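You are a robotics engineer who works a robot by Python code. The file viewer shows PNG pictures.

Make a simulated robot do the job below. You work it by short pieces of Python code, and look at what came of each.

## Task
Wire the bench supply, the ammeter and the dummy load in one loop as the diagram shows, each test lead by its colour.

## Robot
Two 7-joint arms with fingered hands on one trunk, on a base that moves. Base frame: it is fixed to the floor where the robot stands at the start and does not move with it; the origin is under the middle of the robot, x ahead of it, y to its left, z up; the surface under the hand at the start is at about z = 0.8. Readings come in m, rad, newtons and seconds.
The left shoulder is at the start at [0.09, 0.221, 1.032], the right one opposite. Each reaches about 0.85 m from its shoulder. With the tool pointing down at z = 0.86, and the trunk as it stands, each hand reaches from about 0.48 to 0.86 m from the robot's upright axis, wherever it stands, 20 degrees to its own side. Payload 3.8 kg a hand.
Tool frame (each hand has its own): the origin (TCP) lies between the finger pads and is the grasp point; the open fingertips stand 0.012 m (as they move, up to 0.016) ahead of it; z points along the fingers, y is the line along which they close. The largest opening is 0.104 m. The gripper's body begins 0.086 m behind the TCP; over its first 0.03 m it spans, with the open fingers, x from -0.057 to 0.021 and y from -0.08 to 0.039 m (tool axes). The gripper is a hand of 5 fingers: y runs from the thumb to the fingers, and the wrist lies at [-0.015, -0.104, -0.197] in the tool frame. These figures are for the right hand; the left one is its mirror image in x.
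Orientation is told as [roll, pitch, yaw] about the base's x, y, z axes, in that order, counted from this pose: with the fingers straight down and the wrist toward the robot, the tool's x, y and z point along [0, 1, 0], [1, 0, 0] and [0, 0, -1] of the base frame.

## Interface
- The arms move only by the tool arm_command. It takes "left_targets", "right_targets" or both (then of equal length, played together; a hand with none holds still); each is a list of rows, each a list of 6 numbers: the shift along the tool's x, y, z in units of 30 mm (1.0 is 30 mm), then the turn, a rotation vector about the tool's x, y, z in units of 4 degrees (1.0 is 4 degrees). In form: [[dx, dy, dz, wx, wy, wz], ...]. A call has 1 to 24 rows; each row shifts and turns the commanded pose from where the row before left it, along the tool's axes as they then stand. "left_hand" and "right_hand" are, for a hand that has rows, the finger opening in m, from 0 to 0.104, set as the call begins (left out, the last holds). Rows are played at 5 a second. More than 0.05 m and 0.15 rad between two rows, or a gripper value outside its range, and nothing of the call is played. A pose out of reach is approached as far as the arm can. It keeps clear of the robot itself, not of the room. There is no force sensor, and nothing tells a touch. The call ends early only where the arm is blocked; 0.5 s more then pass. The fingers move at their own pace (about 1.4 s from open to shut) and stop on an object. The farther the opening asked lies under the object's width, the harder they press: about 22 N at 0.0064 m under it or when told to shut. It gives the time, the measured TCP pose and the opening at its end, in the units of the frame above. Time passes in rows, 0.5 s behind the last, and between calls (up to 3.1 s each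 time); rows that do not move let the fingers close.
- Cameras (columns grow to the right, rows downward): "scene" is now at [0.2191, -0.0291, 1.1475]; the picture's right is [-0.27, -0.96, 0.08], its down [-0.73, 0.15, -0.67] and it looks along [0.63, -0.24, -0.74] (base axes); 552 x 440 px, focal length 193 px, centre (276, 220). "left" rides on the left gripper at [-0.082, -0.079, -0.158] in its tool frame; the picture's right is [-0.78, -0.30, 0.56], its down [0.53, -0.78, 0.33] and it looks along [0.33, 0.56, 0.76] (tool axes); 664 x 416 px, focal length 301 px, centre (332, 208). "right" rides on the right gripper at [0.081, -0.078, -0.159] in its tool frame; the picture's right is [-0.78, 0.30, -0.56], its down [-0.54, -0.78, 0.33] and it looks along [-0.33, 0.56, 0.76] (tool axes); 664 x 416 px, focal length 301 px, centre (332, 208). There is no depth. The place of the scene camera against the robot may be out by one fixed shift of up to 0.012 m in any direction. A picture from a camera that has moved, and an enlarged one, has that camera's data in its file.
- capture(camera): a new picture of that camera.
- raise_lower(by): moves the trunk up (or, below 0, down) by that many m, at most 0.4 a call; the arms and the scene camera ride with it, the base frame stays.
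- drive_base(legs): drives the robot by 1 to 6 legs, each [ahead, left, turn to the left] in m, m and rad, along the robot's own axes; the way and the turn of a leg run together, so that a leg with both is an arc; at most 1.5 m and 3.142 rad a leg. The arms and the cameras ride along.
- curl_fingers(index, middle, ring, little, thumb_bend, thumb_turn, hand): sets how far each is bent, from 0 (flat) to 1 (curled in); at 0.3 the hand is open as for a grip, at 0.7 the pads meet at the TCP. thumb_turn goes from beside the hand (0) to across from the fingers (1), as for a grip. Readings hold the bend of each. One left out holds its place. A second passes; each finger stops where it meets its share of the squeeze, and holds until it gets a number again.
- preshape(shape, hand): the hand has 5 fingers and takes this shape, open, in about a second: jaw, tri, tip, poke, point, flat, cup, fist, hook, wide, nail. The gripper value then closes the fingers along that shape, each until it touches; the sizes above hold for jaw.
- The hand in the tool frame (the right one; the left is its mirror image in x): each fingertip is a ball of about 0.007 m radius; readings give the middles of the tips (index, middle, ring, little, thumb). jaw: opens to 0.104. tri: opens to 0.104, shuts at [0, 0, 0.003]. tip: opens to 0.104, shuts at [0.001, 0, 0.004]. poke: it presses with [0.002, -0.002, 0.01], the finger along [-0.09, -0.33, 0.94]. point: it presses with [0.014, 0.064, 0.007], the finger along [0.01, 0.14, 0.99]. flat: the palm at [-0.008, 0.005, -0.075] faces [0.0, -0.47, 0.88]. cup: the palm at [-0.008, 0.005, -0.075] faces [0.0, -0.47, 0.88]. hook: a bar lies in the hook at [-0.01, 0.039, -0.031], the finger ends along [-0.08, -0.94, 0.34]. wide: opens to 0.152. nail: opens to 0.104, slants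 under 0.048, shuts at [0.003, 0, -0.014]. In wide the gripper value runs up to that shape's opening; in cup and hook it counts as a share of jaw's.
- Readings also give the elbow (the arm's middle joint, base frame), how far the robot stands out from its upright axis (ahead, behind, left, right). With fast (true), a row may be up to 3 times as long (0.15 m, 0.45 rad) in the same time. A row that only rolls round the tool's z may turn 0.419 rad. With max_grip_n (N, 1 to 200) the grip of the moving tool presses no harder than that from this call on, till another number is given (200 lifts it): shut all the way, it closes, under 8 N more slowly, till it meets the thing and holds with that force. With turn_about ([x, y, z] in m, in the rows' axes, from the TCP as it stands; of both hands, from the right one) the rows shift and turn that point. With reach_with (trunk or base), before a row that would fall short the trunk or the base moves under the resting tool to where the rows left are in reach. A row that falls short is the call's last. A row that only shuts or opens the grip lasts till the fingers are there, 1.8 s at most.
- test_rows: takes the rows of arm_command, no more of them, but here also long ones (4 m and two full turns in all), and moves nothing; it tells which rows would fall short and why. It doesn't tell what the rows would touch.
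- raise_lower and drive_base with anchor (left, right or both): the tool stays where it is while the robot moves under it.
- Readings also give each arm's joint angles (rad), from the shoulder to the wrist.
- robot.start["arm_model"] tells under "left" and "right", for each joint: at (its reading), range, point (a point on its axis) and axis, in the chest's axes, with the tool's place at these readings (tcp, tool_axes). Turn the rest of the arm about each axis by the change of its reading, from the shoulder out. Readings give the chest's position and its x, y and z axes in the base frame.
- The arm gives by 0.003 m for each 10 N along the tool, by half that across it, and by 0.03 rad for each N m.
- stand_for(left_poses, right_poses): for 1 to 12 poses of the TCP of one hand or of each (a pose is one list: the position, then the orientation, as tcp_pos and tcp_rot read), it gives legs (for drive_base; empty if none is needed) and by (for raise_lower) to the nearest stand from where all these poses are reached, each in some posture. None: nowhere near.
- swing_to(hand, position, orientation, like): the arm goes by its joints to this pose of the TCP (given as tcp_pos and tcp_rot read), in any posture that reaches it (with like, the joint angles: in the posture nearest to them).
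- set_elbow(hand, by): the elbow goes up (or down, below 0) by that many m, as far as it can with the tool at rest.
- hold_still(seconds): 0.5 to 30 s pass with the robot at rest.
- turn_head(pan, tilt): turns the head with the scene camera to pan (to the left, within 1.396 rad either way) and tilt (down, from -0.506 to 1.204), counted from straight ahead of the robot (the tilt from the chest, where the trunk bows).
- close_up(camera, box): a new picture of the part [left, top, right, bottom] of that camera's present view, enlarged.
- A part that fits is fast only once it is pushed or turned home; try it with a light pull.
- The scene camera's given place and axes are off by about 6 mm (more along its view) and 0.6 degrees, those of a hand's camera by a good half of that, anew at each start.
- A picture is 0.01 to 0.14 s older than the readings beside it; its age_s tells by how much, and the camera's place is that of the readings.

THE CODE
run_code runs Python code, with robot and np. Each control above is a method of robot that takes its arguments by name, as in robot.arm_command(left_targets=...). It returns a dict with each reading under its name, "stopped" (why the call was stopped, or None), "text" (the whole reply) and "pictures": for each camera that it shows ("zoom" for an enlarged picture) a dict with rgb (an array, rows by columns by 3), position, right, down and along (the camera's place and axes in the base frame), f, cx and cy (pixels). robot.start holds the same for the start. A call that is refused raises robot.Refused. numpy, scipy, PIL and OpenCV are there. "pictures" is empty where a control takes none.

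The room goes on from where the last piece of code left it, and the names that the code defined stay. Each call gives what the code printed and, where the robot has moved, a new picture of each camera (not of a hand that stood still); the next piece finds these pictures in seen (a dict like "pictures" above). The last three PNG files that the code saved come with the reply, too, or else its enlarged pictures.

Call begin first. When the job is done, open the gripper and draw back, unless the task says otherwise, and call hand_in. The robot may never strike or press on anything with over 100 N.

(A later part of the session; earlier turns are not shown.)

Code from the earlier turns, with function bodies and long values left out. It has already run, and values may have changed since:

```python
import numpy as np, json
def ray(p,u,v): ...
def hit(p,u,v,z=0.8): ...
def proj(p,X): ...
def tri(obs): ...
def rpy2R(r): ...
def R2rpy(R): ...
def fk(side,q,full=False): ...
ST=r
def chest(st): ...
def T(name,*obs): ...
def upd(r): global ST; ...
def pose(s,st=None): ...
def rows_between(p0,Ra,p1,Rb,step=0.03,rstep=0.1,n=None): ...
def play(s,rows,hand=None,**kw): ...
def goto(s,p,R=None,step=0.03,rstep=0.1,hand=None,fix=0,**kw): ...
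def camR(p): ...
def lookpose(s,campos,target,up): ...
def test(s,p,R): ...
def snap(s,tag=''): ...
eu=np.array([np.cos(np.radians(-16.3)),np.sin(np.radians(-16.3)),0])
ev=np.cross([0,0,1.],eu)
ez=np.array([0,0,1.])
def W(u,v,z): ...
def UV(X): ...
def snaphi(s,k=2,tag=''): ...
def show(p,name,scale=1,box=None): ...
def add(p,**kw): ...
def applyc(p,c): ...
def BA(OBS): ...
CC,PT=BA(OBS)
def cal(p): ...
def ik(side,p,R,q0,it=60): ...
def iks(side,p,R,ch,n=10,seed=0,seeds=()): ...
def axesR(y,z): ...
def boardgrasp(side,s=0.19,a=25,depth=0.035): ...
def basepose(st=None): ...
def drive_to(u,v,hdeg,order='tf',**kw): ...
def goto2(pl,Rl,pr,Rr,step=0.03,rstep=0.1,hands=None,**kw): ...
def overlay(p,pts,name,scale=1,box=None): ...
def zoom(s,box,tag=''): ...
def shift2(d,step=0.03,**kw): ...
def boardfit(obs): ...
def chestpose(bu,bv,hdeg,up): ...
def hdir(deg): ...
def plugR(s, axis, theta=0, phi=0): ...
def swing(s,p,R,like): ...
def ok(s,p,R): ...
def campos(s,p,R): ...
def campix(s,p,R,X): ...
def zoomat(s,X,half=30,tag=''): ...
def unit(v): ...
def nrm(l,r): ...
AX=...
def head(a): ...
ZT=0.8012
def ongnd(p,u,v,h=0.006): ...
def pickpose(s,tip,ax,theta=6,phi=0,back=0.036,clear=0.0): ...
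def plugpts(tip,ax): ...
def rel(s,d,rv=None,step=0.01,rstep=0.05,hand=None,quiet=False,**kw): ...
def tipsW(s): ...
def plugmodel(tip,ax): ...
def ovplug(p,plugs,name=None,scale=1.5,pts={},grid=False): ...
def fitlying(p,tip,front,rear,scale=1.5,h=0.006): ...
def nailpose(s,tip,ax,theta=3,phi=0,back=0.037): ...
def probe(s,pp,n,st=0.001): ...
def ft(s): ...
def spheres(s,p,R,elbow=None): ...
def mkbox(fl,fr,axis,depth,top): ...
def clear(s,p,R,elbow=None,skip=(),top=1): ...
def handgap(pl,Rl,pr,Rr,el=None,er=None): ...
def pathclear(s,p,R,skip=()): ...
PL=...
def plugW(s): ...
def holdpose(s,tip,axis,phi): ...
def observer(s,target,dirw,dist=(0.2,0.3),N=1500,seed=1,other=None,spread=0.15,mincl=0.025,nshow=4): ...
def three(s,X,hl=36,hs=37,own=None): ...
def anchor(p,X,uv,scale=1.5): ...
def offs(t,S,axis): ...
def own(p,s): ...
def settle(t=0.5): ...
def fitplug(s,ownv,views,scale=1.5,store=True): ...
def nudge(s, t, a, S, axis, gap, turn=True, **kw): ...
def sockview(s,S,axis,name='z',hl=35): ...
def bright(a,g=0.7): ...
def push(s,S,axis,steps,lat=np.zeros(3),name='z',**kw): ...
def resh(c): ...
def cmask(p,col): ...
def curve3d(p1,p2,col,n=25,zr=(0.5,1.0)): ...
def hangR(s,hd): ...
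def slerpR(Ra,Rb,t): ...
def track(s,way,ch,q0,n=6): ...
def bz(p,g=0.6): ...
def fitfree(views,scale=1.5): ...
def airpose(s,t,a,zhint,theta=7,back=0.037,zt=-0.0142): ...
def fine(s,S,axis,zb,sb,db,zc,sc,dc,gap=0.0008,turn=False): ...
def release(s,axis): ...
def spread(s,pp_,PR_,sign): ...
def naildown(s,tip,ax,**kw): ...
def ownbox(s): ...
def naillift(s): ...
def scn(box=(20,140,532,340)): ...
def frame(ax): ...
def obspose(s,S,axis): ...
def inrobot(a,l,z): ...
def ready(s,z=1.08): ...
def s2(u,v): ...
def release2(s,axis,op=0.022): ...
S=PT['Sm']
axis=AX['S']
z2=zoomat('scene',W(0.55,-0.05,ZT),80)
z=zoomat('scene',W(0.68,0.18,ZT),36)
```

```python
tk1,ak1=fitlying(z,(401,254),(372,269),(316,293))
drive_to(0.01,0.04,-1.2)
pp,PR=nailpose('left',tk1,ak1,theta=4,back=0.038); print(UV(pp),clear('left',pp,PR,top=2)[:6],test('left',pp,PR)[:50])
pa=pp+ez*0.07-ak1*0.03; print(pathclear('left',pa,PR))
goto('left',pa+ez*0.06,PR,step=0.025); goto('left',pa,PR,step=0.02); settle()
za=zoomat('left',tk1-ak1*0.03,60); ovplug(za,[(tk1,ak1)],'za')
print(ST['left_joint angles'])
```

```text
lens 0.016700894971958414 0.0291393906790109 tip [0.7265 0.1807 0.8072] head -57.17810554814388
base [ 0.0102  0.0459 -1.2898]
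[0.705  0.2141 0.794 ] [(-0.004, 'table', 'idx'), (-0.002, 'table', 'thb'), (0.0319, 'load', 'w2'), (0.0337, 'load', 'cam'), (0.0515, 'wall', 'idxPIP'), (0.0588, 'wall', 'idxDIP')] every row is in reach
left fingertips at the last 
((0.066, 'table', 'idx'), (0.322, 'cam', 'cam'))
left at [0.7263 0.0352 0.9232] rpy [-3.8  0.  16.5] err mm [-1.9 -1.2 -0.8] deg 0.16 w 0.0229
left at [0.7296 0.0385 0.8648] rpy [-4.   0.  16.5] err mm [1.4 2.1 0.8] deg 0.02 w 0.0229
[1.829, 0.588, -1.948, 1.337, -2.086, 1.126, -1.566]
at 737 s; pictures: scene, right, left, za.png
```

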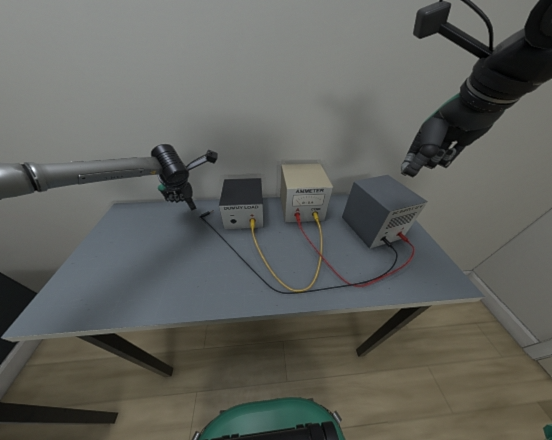

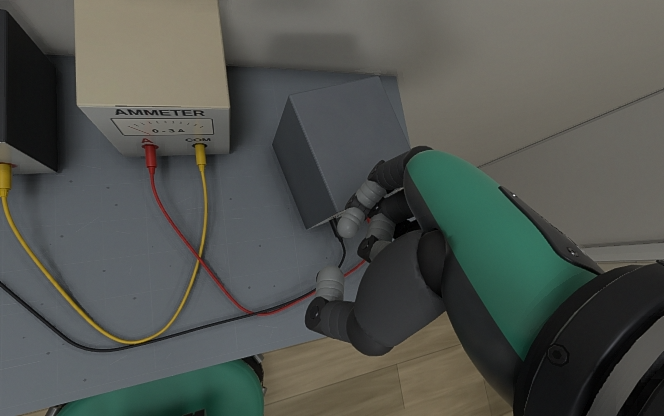

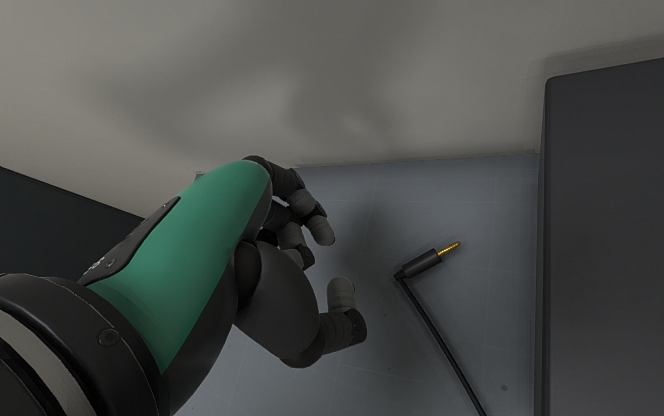

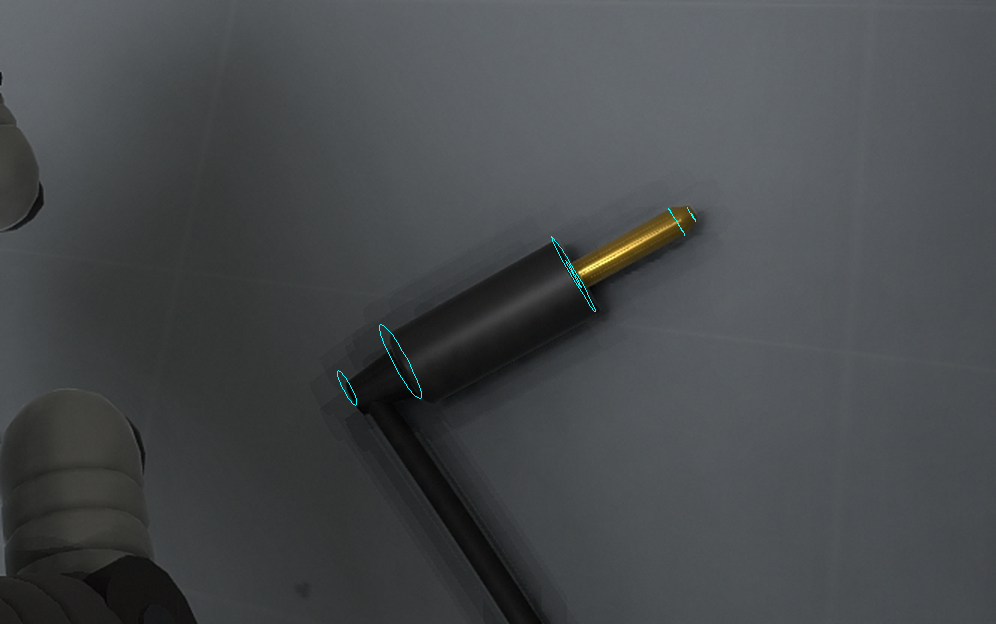

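```python
tk1,ak1=fitlying(za,(693,215),(574,277),(403,366))
pp,PR=naildown('left',tk1,ak1,theta=4,back=0.0375)
za=zoom('left',ownbox('left')); zs=zoomat('scene',tk1-ak1*0.03,36); ovplug(za,[(tk1,ak1)],'za'); ovplug(zs,[(tk1,ak1)],'zs')
```

```text
lens 0.018303000862669037 0.027793672564870867 tip [0.7264 0.1806 0.8072] head -56.34200386114
left at [0.7346 0.0043 0.8216] rpy [-4.1 -0.2 17.6] err mm [-1.5 -2.6  2.6] deg 0.36 w 0.0229
err [-0.0009 -0.0031  0.0026] [-0.0002  0.0012 -0.0011]
0 [0.9 0.3 0.9] [ 8.1 39.3  9.1] [[-3.0, 18.4, -14.2], [8.8, -4.1, -46.3], [-1.8, -18.1, -15.4]]
1 [-0.1 -0.6 -1.6] [ 5.6 36.8  6.6] [[-3.0, 18.4, -14.2], [8.8, -4.1, -46.3], [-1.8, -18.1, -15.4]]
2 [ 0.2 -0.3 -2. ] [ 5.2 36.4  6.2] [[-3.0, 18.4, -14.2], [8.8, -4.1, -46.3], [-1.8, -18.1, -15.4]]
3 [ 0.3 -0.2 -2.1] [ 5.2 36.2  6.1] [[-3.0, 18.4, -14.2], [8.8, -4.1, -46.3], [-1.8, -18.1, -15.4]]
4 [-0.5  1.4 -1.5] [ 5.8 36.8  6.7] [[-3.4, 18.0, -14.2], [8.8, -4.1, -46.3], [-1.8, -18.1, -15.4]]
at 744 s; pictures: scene, left, za.png, zs.png
```

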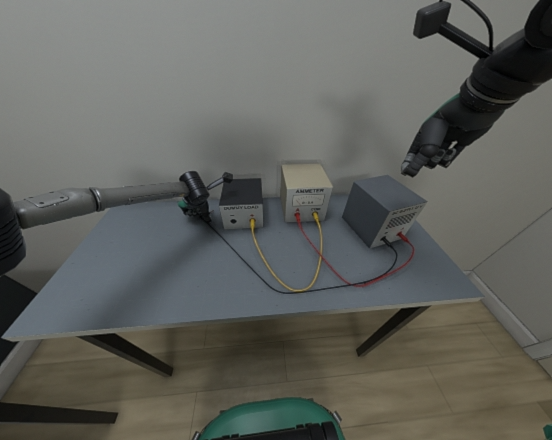

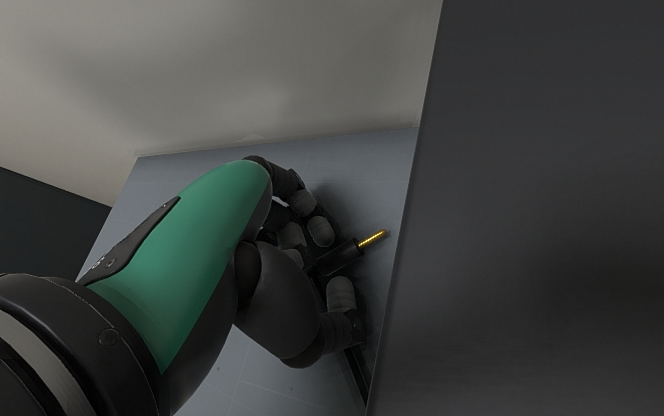

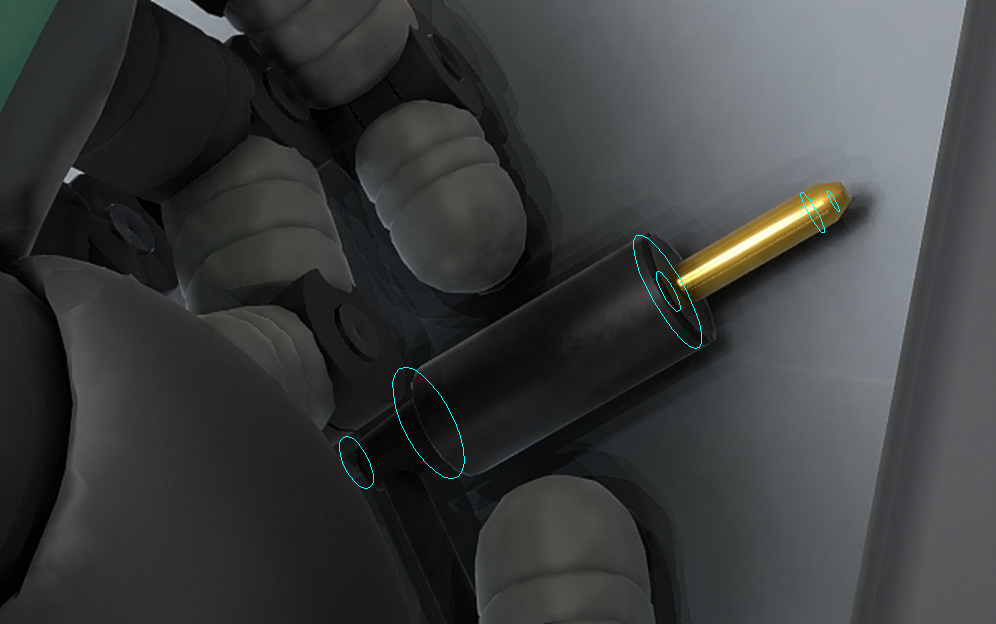

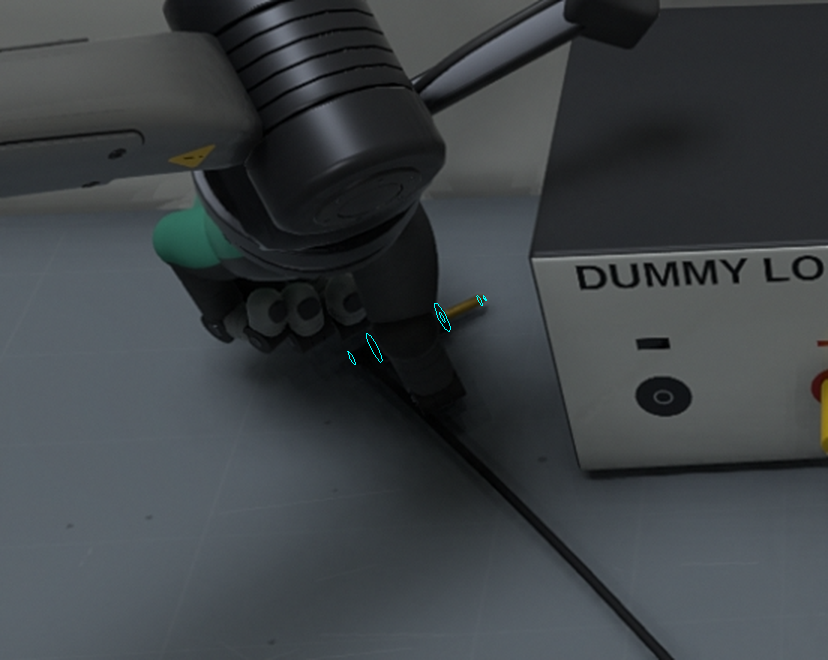

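```python
naillift('left')
```

```text
0.0082 [[-4.1, 10.2, -14.8], [9.6, -3.9, -54.5], [-3.0, -13.8, -15.2]]
left moved mm (uvz) [-0.9 -2.2 38.4] now [0.7037 0.2127 0.8306] w 0.0067
[[-3.4, 9.1, -14.0], [9.2, -2.4, -56.4], [-3.9, -13.5, -15.2]]
at 748 s; pictures: scene, left, z.png
```

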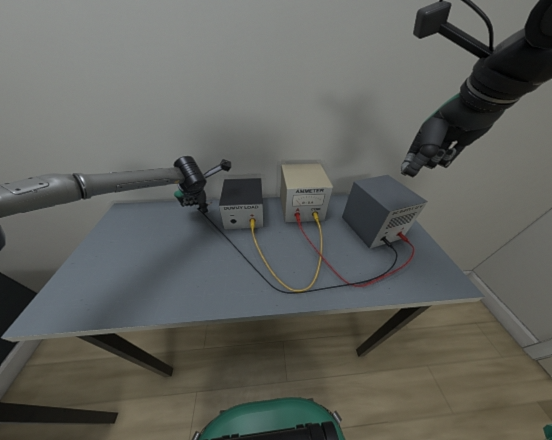

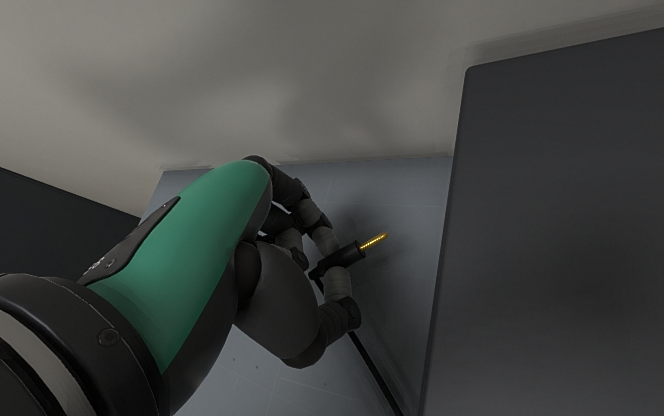

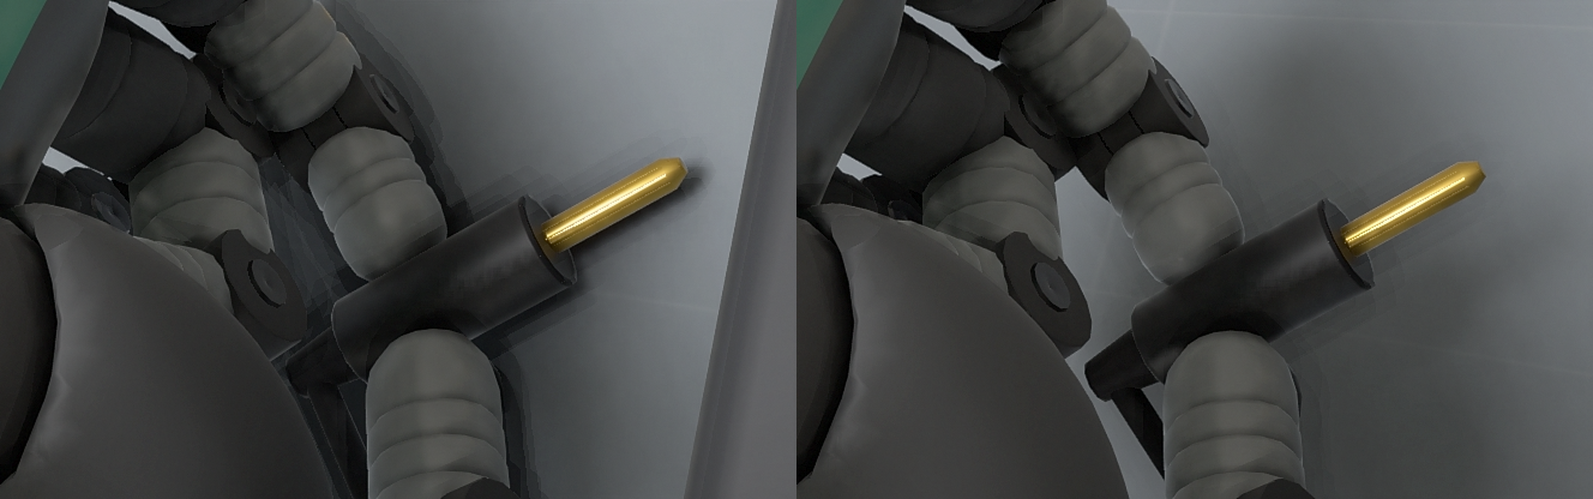

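```python
PL['left']=(np.array([-0.042,-0.004,-0.011]),unit([-0.995,-0.07,0.06]))
S=PT['Lm'];axis=AX['L']
def carry(s,way):
    for tp,hd,ph in way:
        hp,HR=holdpose(s,tp,hdir(hd),ph); pc=pathclear(s,hp,HR); tt=test(s,hp,HR); print(pc,tt[:30])
        if pc[0][0]<0.01 or pc[1][0]<0.04 or not tt.startswith('every'): print('stop',tt); return False
        goto(s,hp,HR,step=0.01,rstep=0.05); print(ST[s+'_joint angles'],ft(s)[::2])
    return True
carry('left',[(W(0.68,0.24,0.87),-45,8),(W(0.63,0.27,0.89),-30,12),(W(0.61,0.20,0.89),-20,15)])
z=zoomat('scene',W(0.5,0.05,ZT),90); ovplug(z,[],'z')
```

```text
((0.035, 'table', 'idx'), (0.364, 'cbl', 'cam')) every row is in reach
left fin
left at [0.7006 0.0756 0.8562] rpy [-3.   8.5 32.3] err mm [ 1.2  0.1 -0.3] deg 0.63 w 0.0067
[1.813, 0.653, -1.899, 1.363, -1.96, 1.297, -1.431] [[-3.4, 9.1, -14.0], [-3.9, -13.5, -15.2]]
((0.0582, 'table', 'idx'), (0.39, 'w3', 'cam')) every row is in reach
left fin
left at [0.6508 0.1126 0.8752] rpy [-2.5 11.9 48. ] err mm [ 0.2  1.5 -1.4] deg 0.29 w 0.0067
[1.864, 0.806, -1.878, 1.592, -1.904, 1.487, -1.157] [[-3.4, 9.1, -14.0], [-3.9, -13.5, -15.2]]
((0.0667, 'load', 'thbIP'), (0.321, 'w3', 'cam')) every row is in reach
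left fin
left at [0.6063 0.0419 0.8775] rpy [-2.6 15.3 58. ] err mm [-0.5 -1.4  0.8] deg 0.38 w 0.0067
[1.868, 0.658, -1.854, 1.611, -1.785, 1.585, -0.848] [[-3.4, 9.1, -14.0], [-3.9, -13.5, -15.2]]
at 754 s; pictures: scene, left, z.png
```

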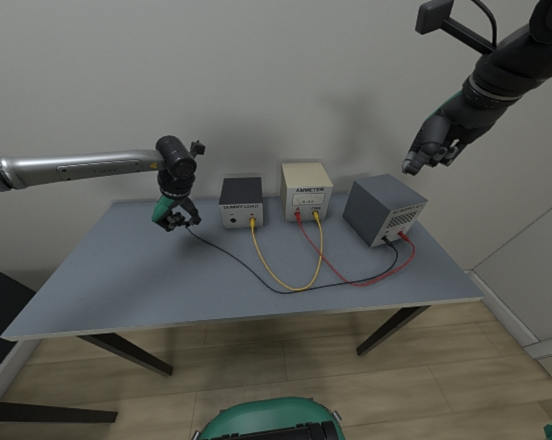

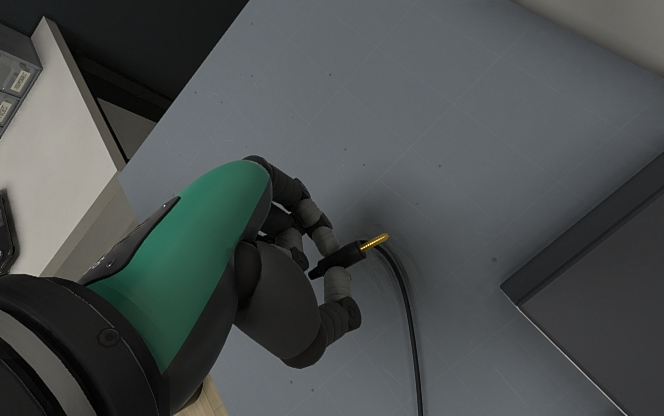

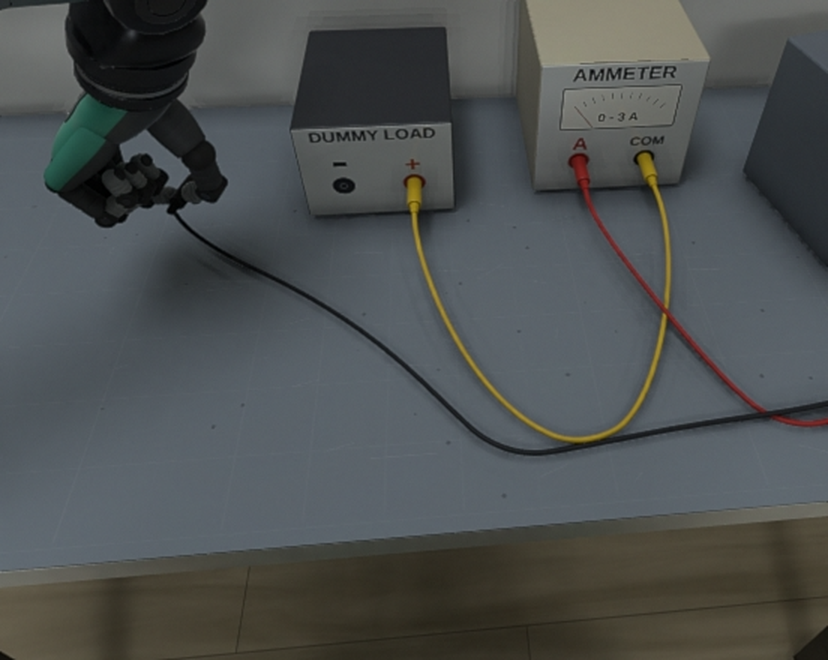

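```python
carry('left',[(W(0.53,0.24,0.875),-15,15),(W(0.53,0.14,0.87),-5,18),(S-axis*0.05+ez*0.008,head(axis),18)])
z=zoomat('scene',W(0.5,0.05,ZT),70); ovplug(z,[],'z')
op,OR=obspose('right',S,axis); print(UV(op),pathclear('right',op,OR),test('right',op,OR)[:200],clear('right',op,OR)[:3])
```

```text
((0.06, 'table', 'idx'), (0.322, 'w3', 'cam')) every row is in reach
left fin
left at [0.5399 0.102  0.8626] rpy [-2.1 14.8 62.6] err mm [0.5 1.  0.9] deg 0.49 w 0.0067
[1.874, 0.899, -1.887, 1.962, -1.833, 1.632, -0.658] [[-3.4, 9.1, -14.0], [-3.9, -13.5, -15.2]]
((0.0544, 'table', 'idx'), (0.266, 'w3', 'cam')) every row is in reach
left fin
left at [ 0.5097 -0.0034  0.8557] rpy [-2.1 18.2 72.8] err mm [ 1.5 -1.1 -1.1] deg 0.18 w 0.0067
[1.782, 0.583, -1.806, 1.798, -1.71, 1.658, -0.33] [[-3.4, 9.1, -14.0], [-3.9, -13.5, -15.2]]
((0.0341, 'table', 'idx'), (0.247, 'w3', 'thbIP')) every row is in reach
left fin
left at [ 0.5424 -0.0502  0.8368] rpy [-2.5 18.2 76. ] err mm [0.5 0.8 0.3] deg 0.38 w 0.0067
[1.728, 0.394, -1.798, 1.518, -1.71, 1.637, -0.354] [[-3.4, 9.1, -14.0], [-3.9, -13.5, -15.2]]
[0.4549 0.0138 0.9202] ((0.0536, 'table', 'litMCP'), (0.075, 'w1', 'thb')) every row is in reach
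right fingertips at the last pose, as now bent (base frame): [[0.442, -0.124, 0.899], [0.414, -0.155, 0.91], [0.396, -0.155, 0.909], [0.384, -0.157, 0.906], [0.433, -0.132, 0.934 [(0.0536, 'table', 'litMCP'), (0.0695, 'sup', 'cbl'), (0.0998, 'amm', 'cam')]
at 761 s; pictures: scene, left, z.png
```

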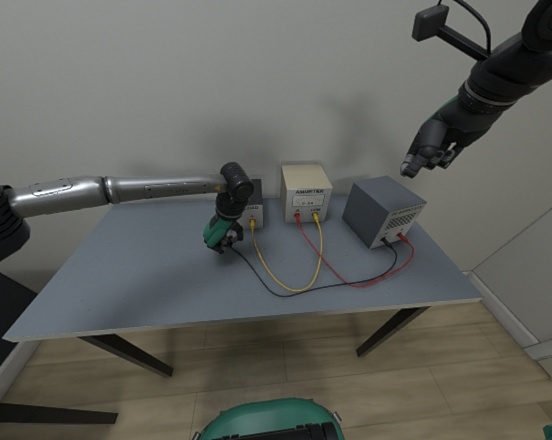

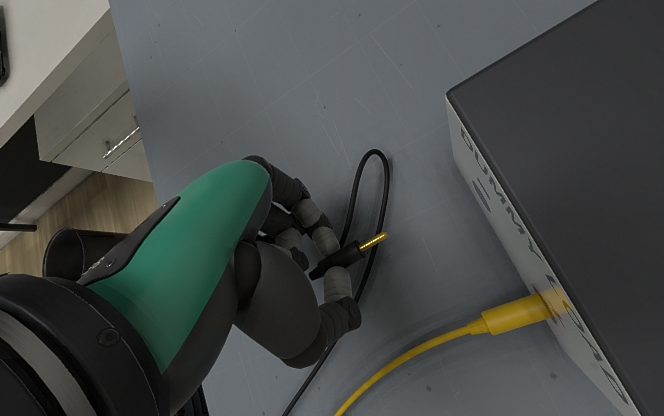

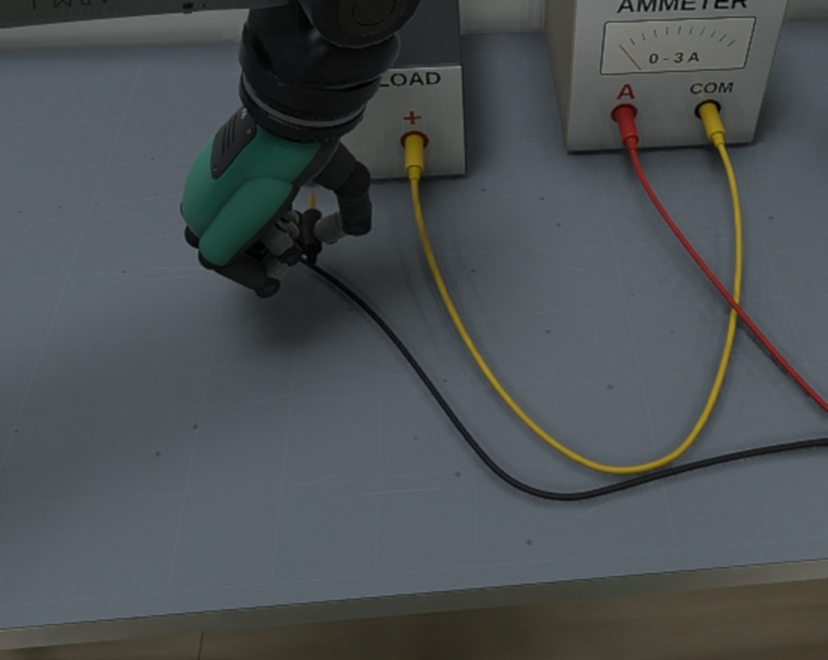

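```python
op=op+axis*0.012
pm=op+ez*0.09-ev*0.08-eu*0.02
print(pathclear('right',pm,OR),clear('right',op,OR)[:3])
goto('right',pm,OR,step=0.03,rstep=0.11)
print(pathclear('right',op,OR))
goto('right',op,OR,step=0.02); settle()
print(ST['right_joint angles'],clear('right',*pose('right'),np.array(ST['right_elbow']))[:3])
a_,b_,c_=three('left',plugW('left')[0]-axis*0.015)
tp=plugW('left')
ovplug(own(a_,'left'),[tp],'za');ovplug(b_,[tp],'zb');ovplug(c_,[tp],'zc')
```

```text
((0.086, 'sup', 'cam'), (0.108, 'w3', 'idx')) [(0.0536, 'table', 'litMCP'), (0.0661, 'sup', 'cbl'), (0.0881, 'amm', 'cam')]
right at [ 0.4116 -0.1879  1.0103] rpy [147.   73.1  34. ] err mm [1.4 1.4 0.1] deg 0.33 w 0.0218
((0.0536, 'table', 'litMCP'), (0.07, 'w1', 'thb'))
right at [ 0.4499 -0.1211  0.9207] rpy [146.   72.8  33.5] err mm [-2.  -2.9  0.5] deg 0.26 w 0.0218
[1.3, 1.108, -1.583, 1.983, 2.484, -0.452, 1.553] [(0.0541, 'table', 'litMCP'), (0.0634, 'sup', 'cbl'), (0.0886, 'amm', 'cam')]
at 767 s; pictures: scene, right, za.png, zb.png, zc.png
```

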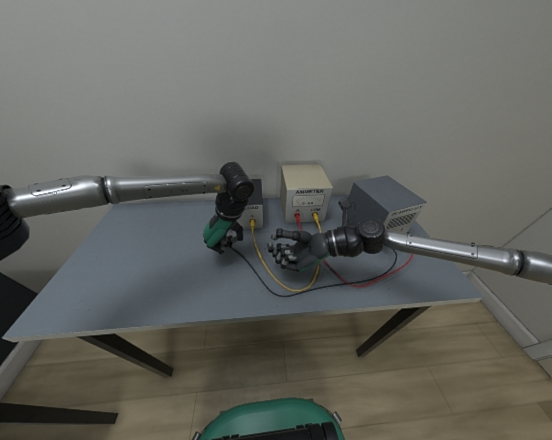

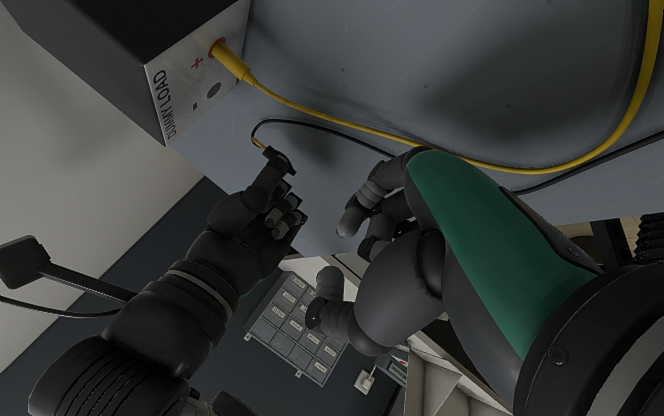

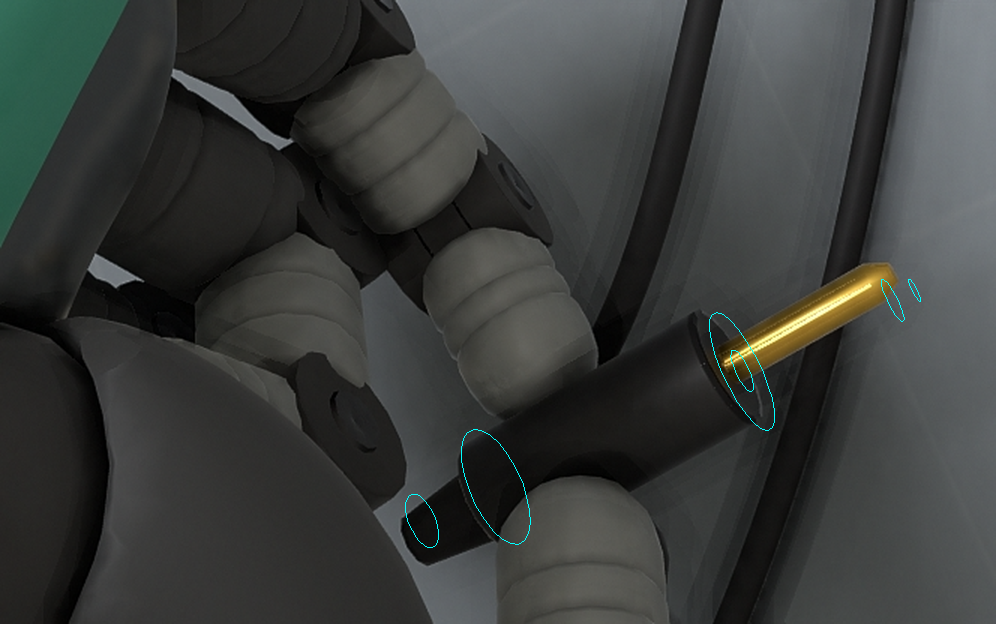

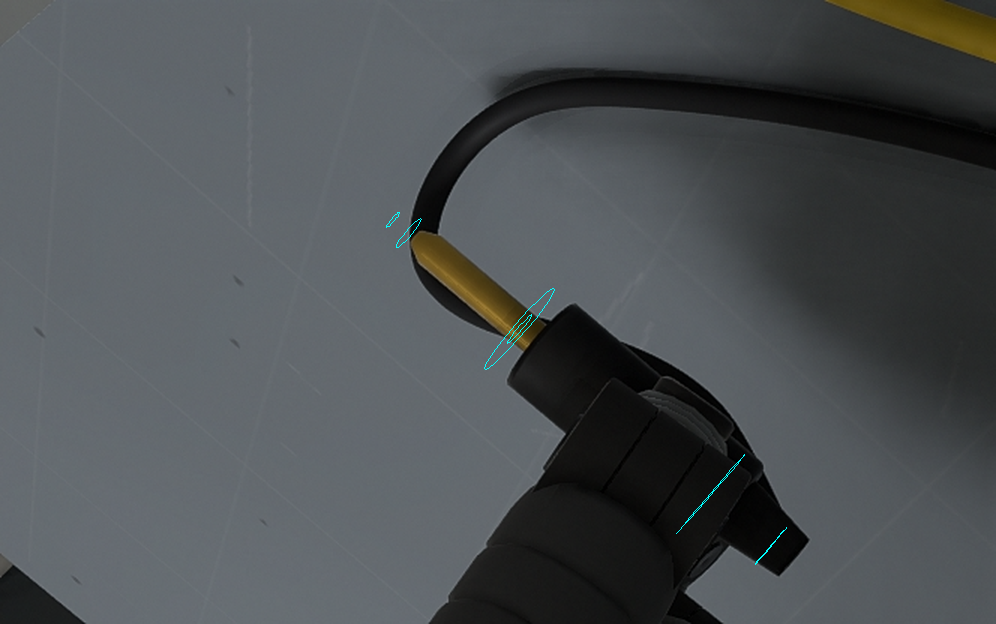

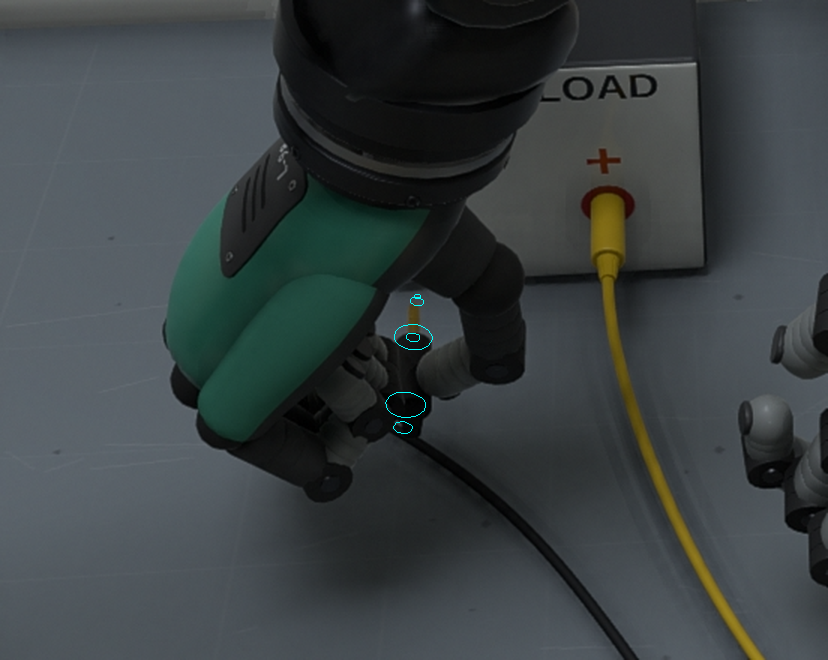

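```python
t,a=fitplug('left',(a_,{'t':(892,271),'f':(732,366),'e':(417,539)}),[(b_,{'t':(414,237),'f':(543,346),'e':(794,558)}),(c_,{'t':(415,304)})])
print(offs(t,S,axis))
for g in (0.006,-0.02):
    hp,HR=holdpose('left',S-axis*g,axis,18); print(clear('left',hp,HR)[:3])
nudge('left',t,a,S,axis,0.006); settle()
zb,zc=sockview('left',S,axis)
```

```text
res mm [ 0.2  0.2 -0.3 -0.   0.1  0.   0.1  0.1 -0.2 -0.2 -0.  -0.  -0.1  0. ] tool shift [-1.8 -1.4  0.3]
tool tip [-0.041  -0.0016 -0.0111] axis [-0.9985 -0.0003  0.0549] world [0.573  0.1072 0.8502] head 2.1 pitch -0.4
[-53.    2.2   8.6]
[(0.0261, 'table', 'idx'), (0.0289, 'load', 'idxMCP'), (0.1136, 'wall', 'cam')]
[(0.006, 'load', 'idxDIP'), (0.0261, 'table', 'idx'), (0.0876, 'wall', 'cam')]
left moved mm (uvz) [48.1 -2.5 -9.5] now [0.5826 0.102  0.8276] w 0.0067
at 770 s; pictures: scene, left, zb.png, zc.png
```

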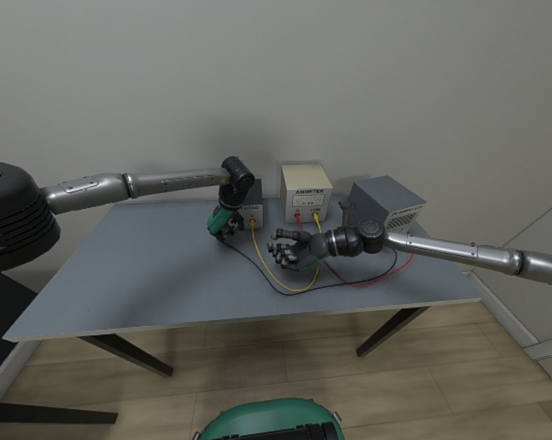

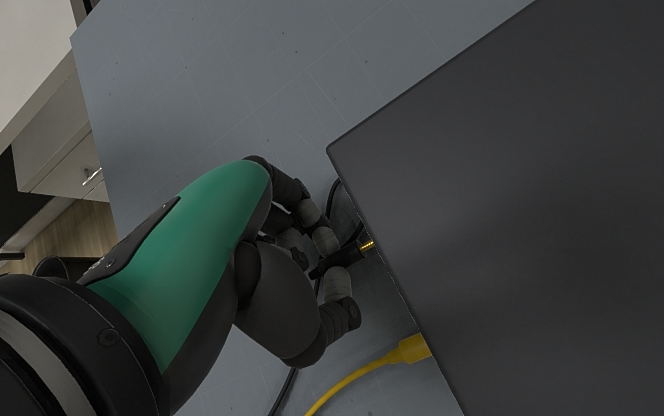

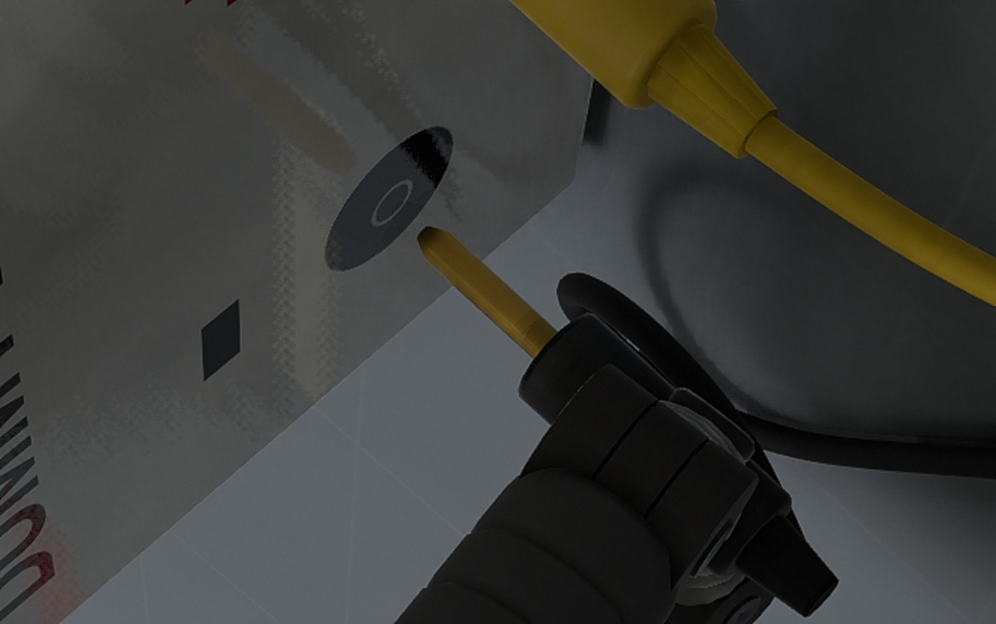

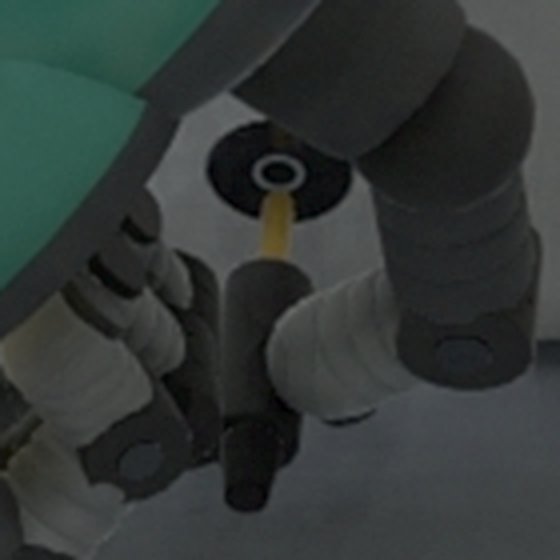

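```python
zb,zc=fine('left',S,axis,zb,(392,203),{'t':(423,233)},zc,(279,172),{'t':(279,195)})
```

```text
anchor shift mm [-0.   0.5  1. ]
anchor shift mm [0.3 0.4 0.4]
res mm [ 0.2 -0.  -0.  -0.2] tool shift [0. 0. 0.]
tool tip [-0.041  -0.0016 -0.0111] axis [-0.9985 -0.0003  0.0549] world [0.6214 0.1032 0.8419] head -1.4 pitch -0.2
offset [-4.5 -0.3  0.2]
left moved mm (uvz) [4.  0.2 0.8] now [0.5865 0.1023 0.8285] w 0.0067
at 771 s; pictures: scene, zb.png, zc.png
```

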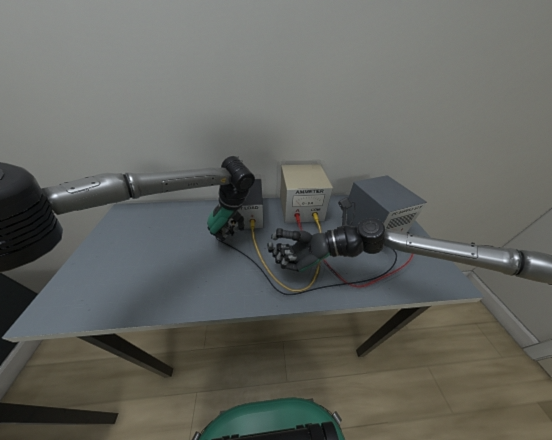

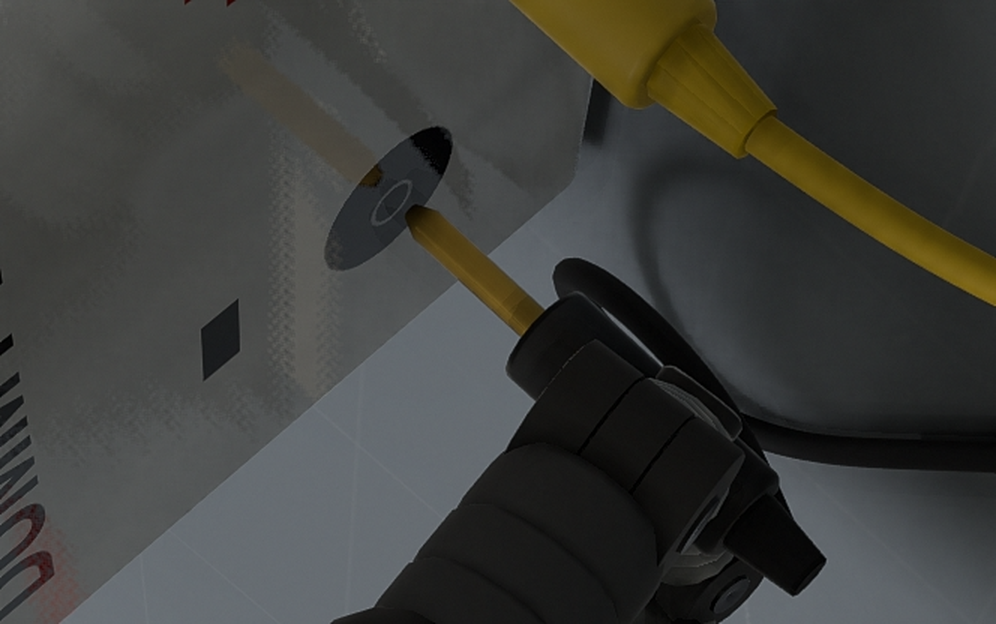

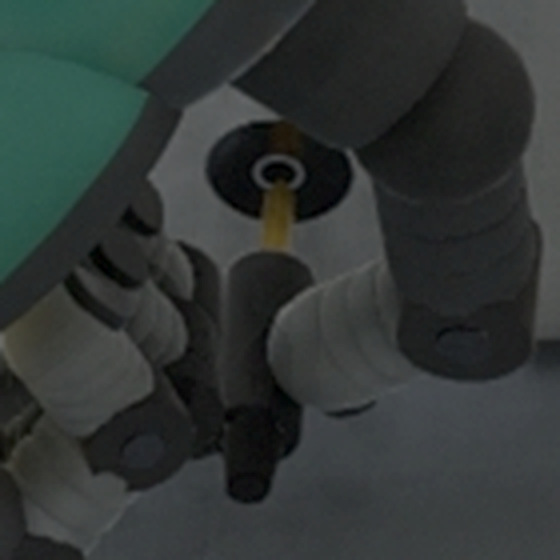

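```python
zb,zc=fine('left',S,axis,zb,(392,203),{'t':(410,211)},zc,(279,172),{'t':(280,186)},gap=0.0005)
```

```text
anchor shift mm [0.  0.5 1. ]
anchor shift mm [0.3 0.4 0.4]
res mm [ 0.1 -0.  -0.  -0.1] tool shift [0. 0. 0.]
tool tip [-0.041  -0.0016 -0.0111] axis [-0.9985 -0.0003  0.0549] world [0.624  0.1033 0.841 ] head -1.4 pitch -0.2
offset [-1.9 -0.2 -0.7]
left moved mm (uvz) [2.5 0.5 0.7] now [0.5867 0.1028 0.8289] w 0.0067
at 772 s; pictures: scene, zb.png, zc.png
```

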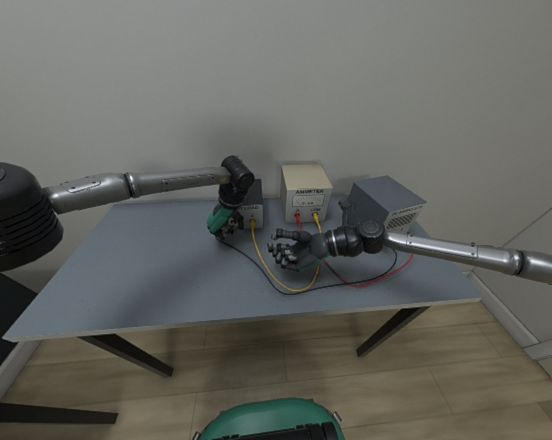

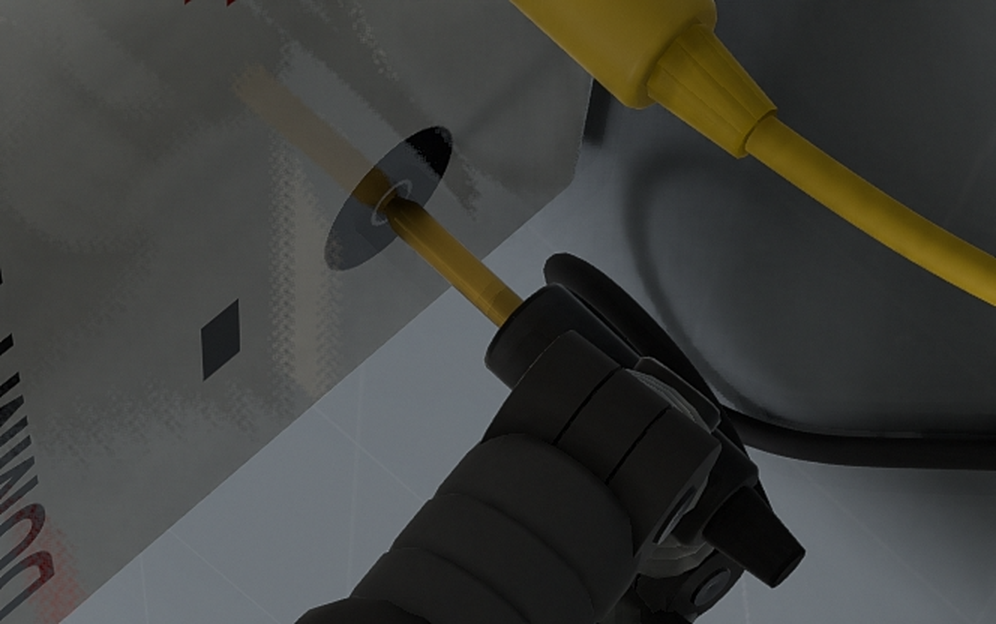

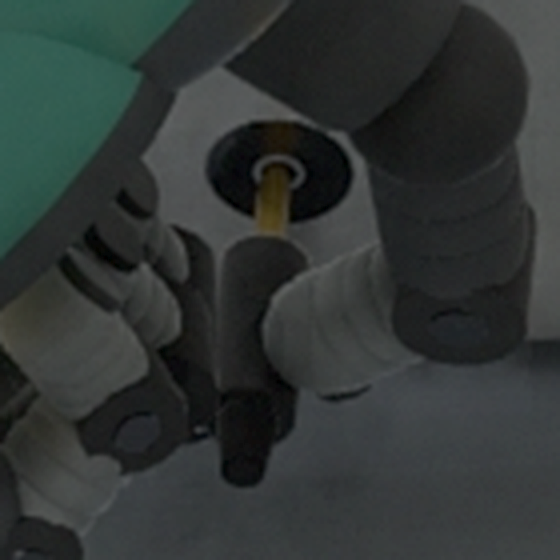

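```python
push('left',S,axis,[.001,.002,.002,.003],lat=-ev*0.0004)
pr,Rr=pose('right'); d_=axis*0.02
print(pathclear('right',pr+d_,Rr))
rel('right',d_,step=0.01); settle()
z=zoomat('right',S+ez*0.01-axis*0.03,70); show(bright(z['rgb'],0.6),'y',1.5)
```

```text
0 tip by readings [3.3 0.6 0.4] 0.0067 [[-3.4, 9.1, -14.0], [-3.9, -13.5, -15.2]]
1 tip by readings [4.8 0.4 1.2] 0.0067 [[-3.4, 9.1, -14.0], [-3.9, -13.5, -15.2]]
2 tip by readings [ 5.1  0.1 -0.5] 0.0067 [[-3.4, 9.1, -14.0], [-3.9, -13.5, -15.2]]
3 tip by readings [8.8 1.8 0.7] 0.0066 [[-3.4, 9.1, -14.0], [-2.1, -12.7, -14.9]]
((0.0544, 'table', 'litMCP'), (0.091, 'w1', 'idx'))
right moved mm (uvz) [19.9 -0.2  0.2] now [0.4854 0.0098 0.9213] w 0.0218
at 776 s; pictures: scene, right, left, z.png, y.png
```

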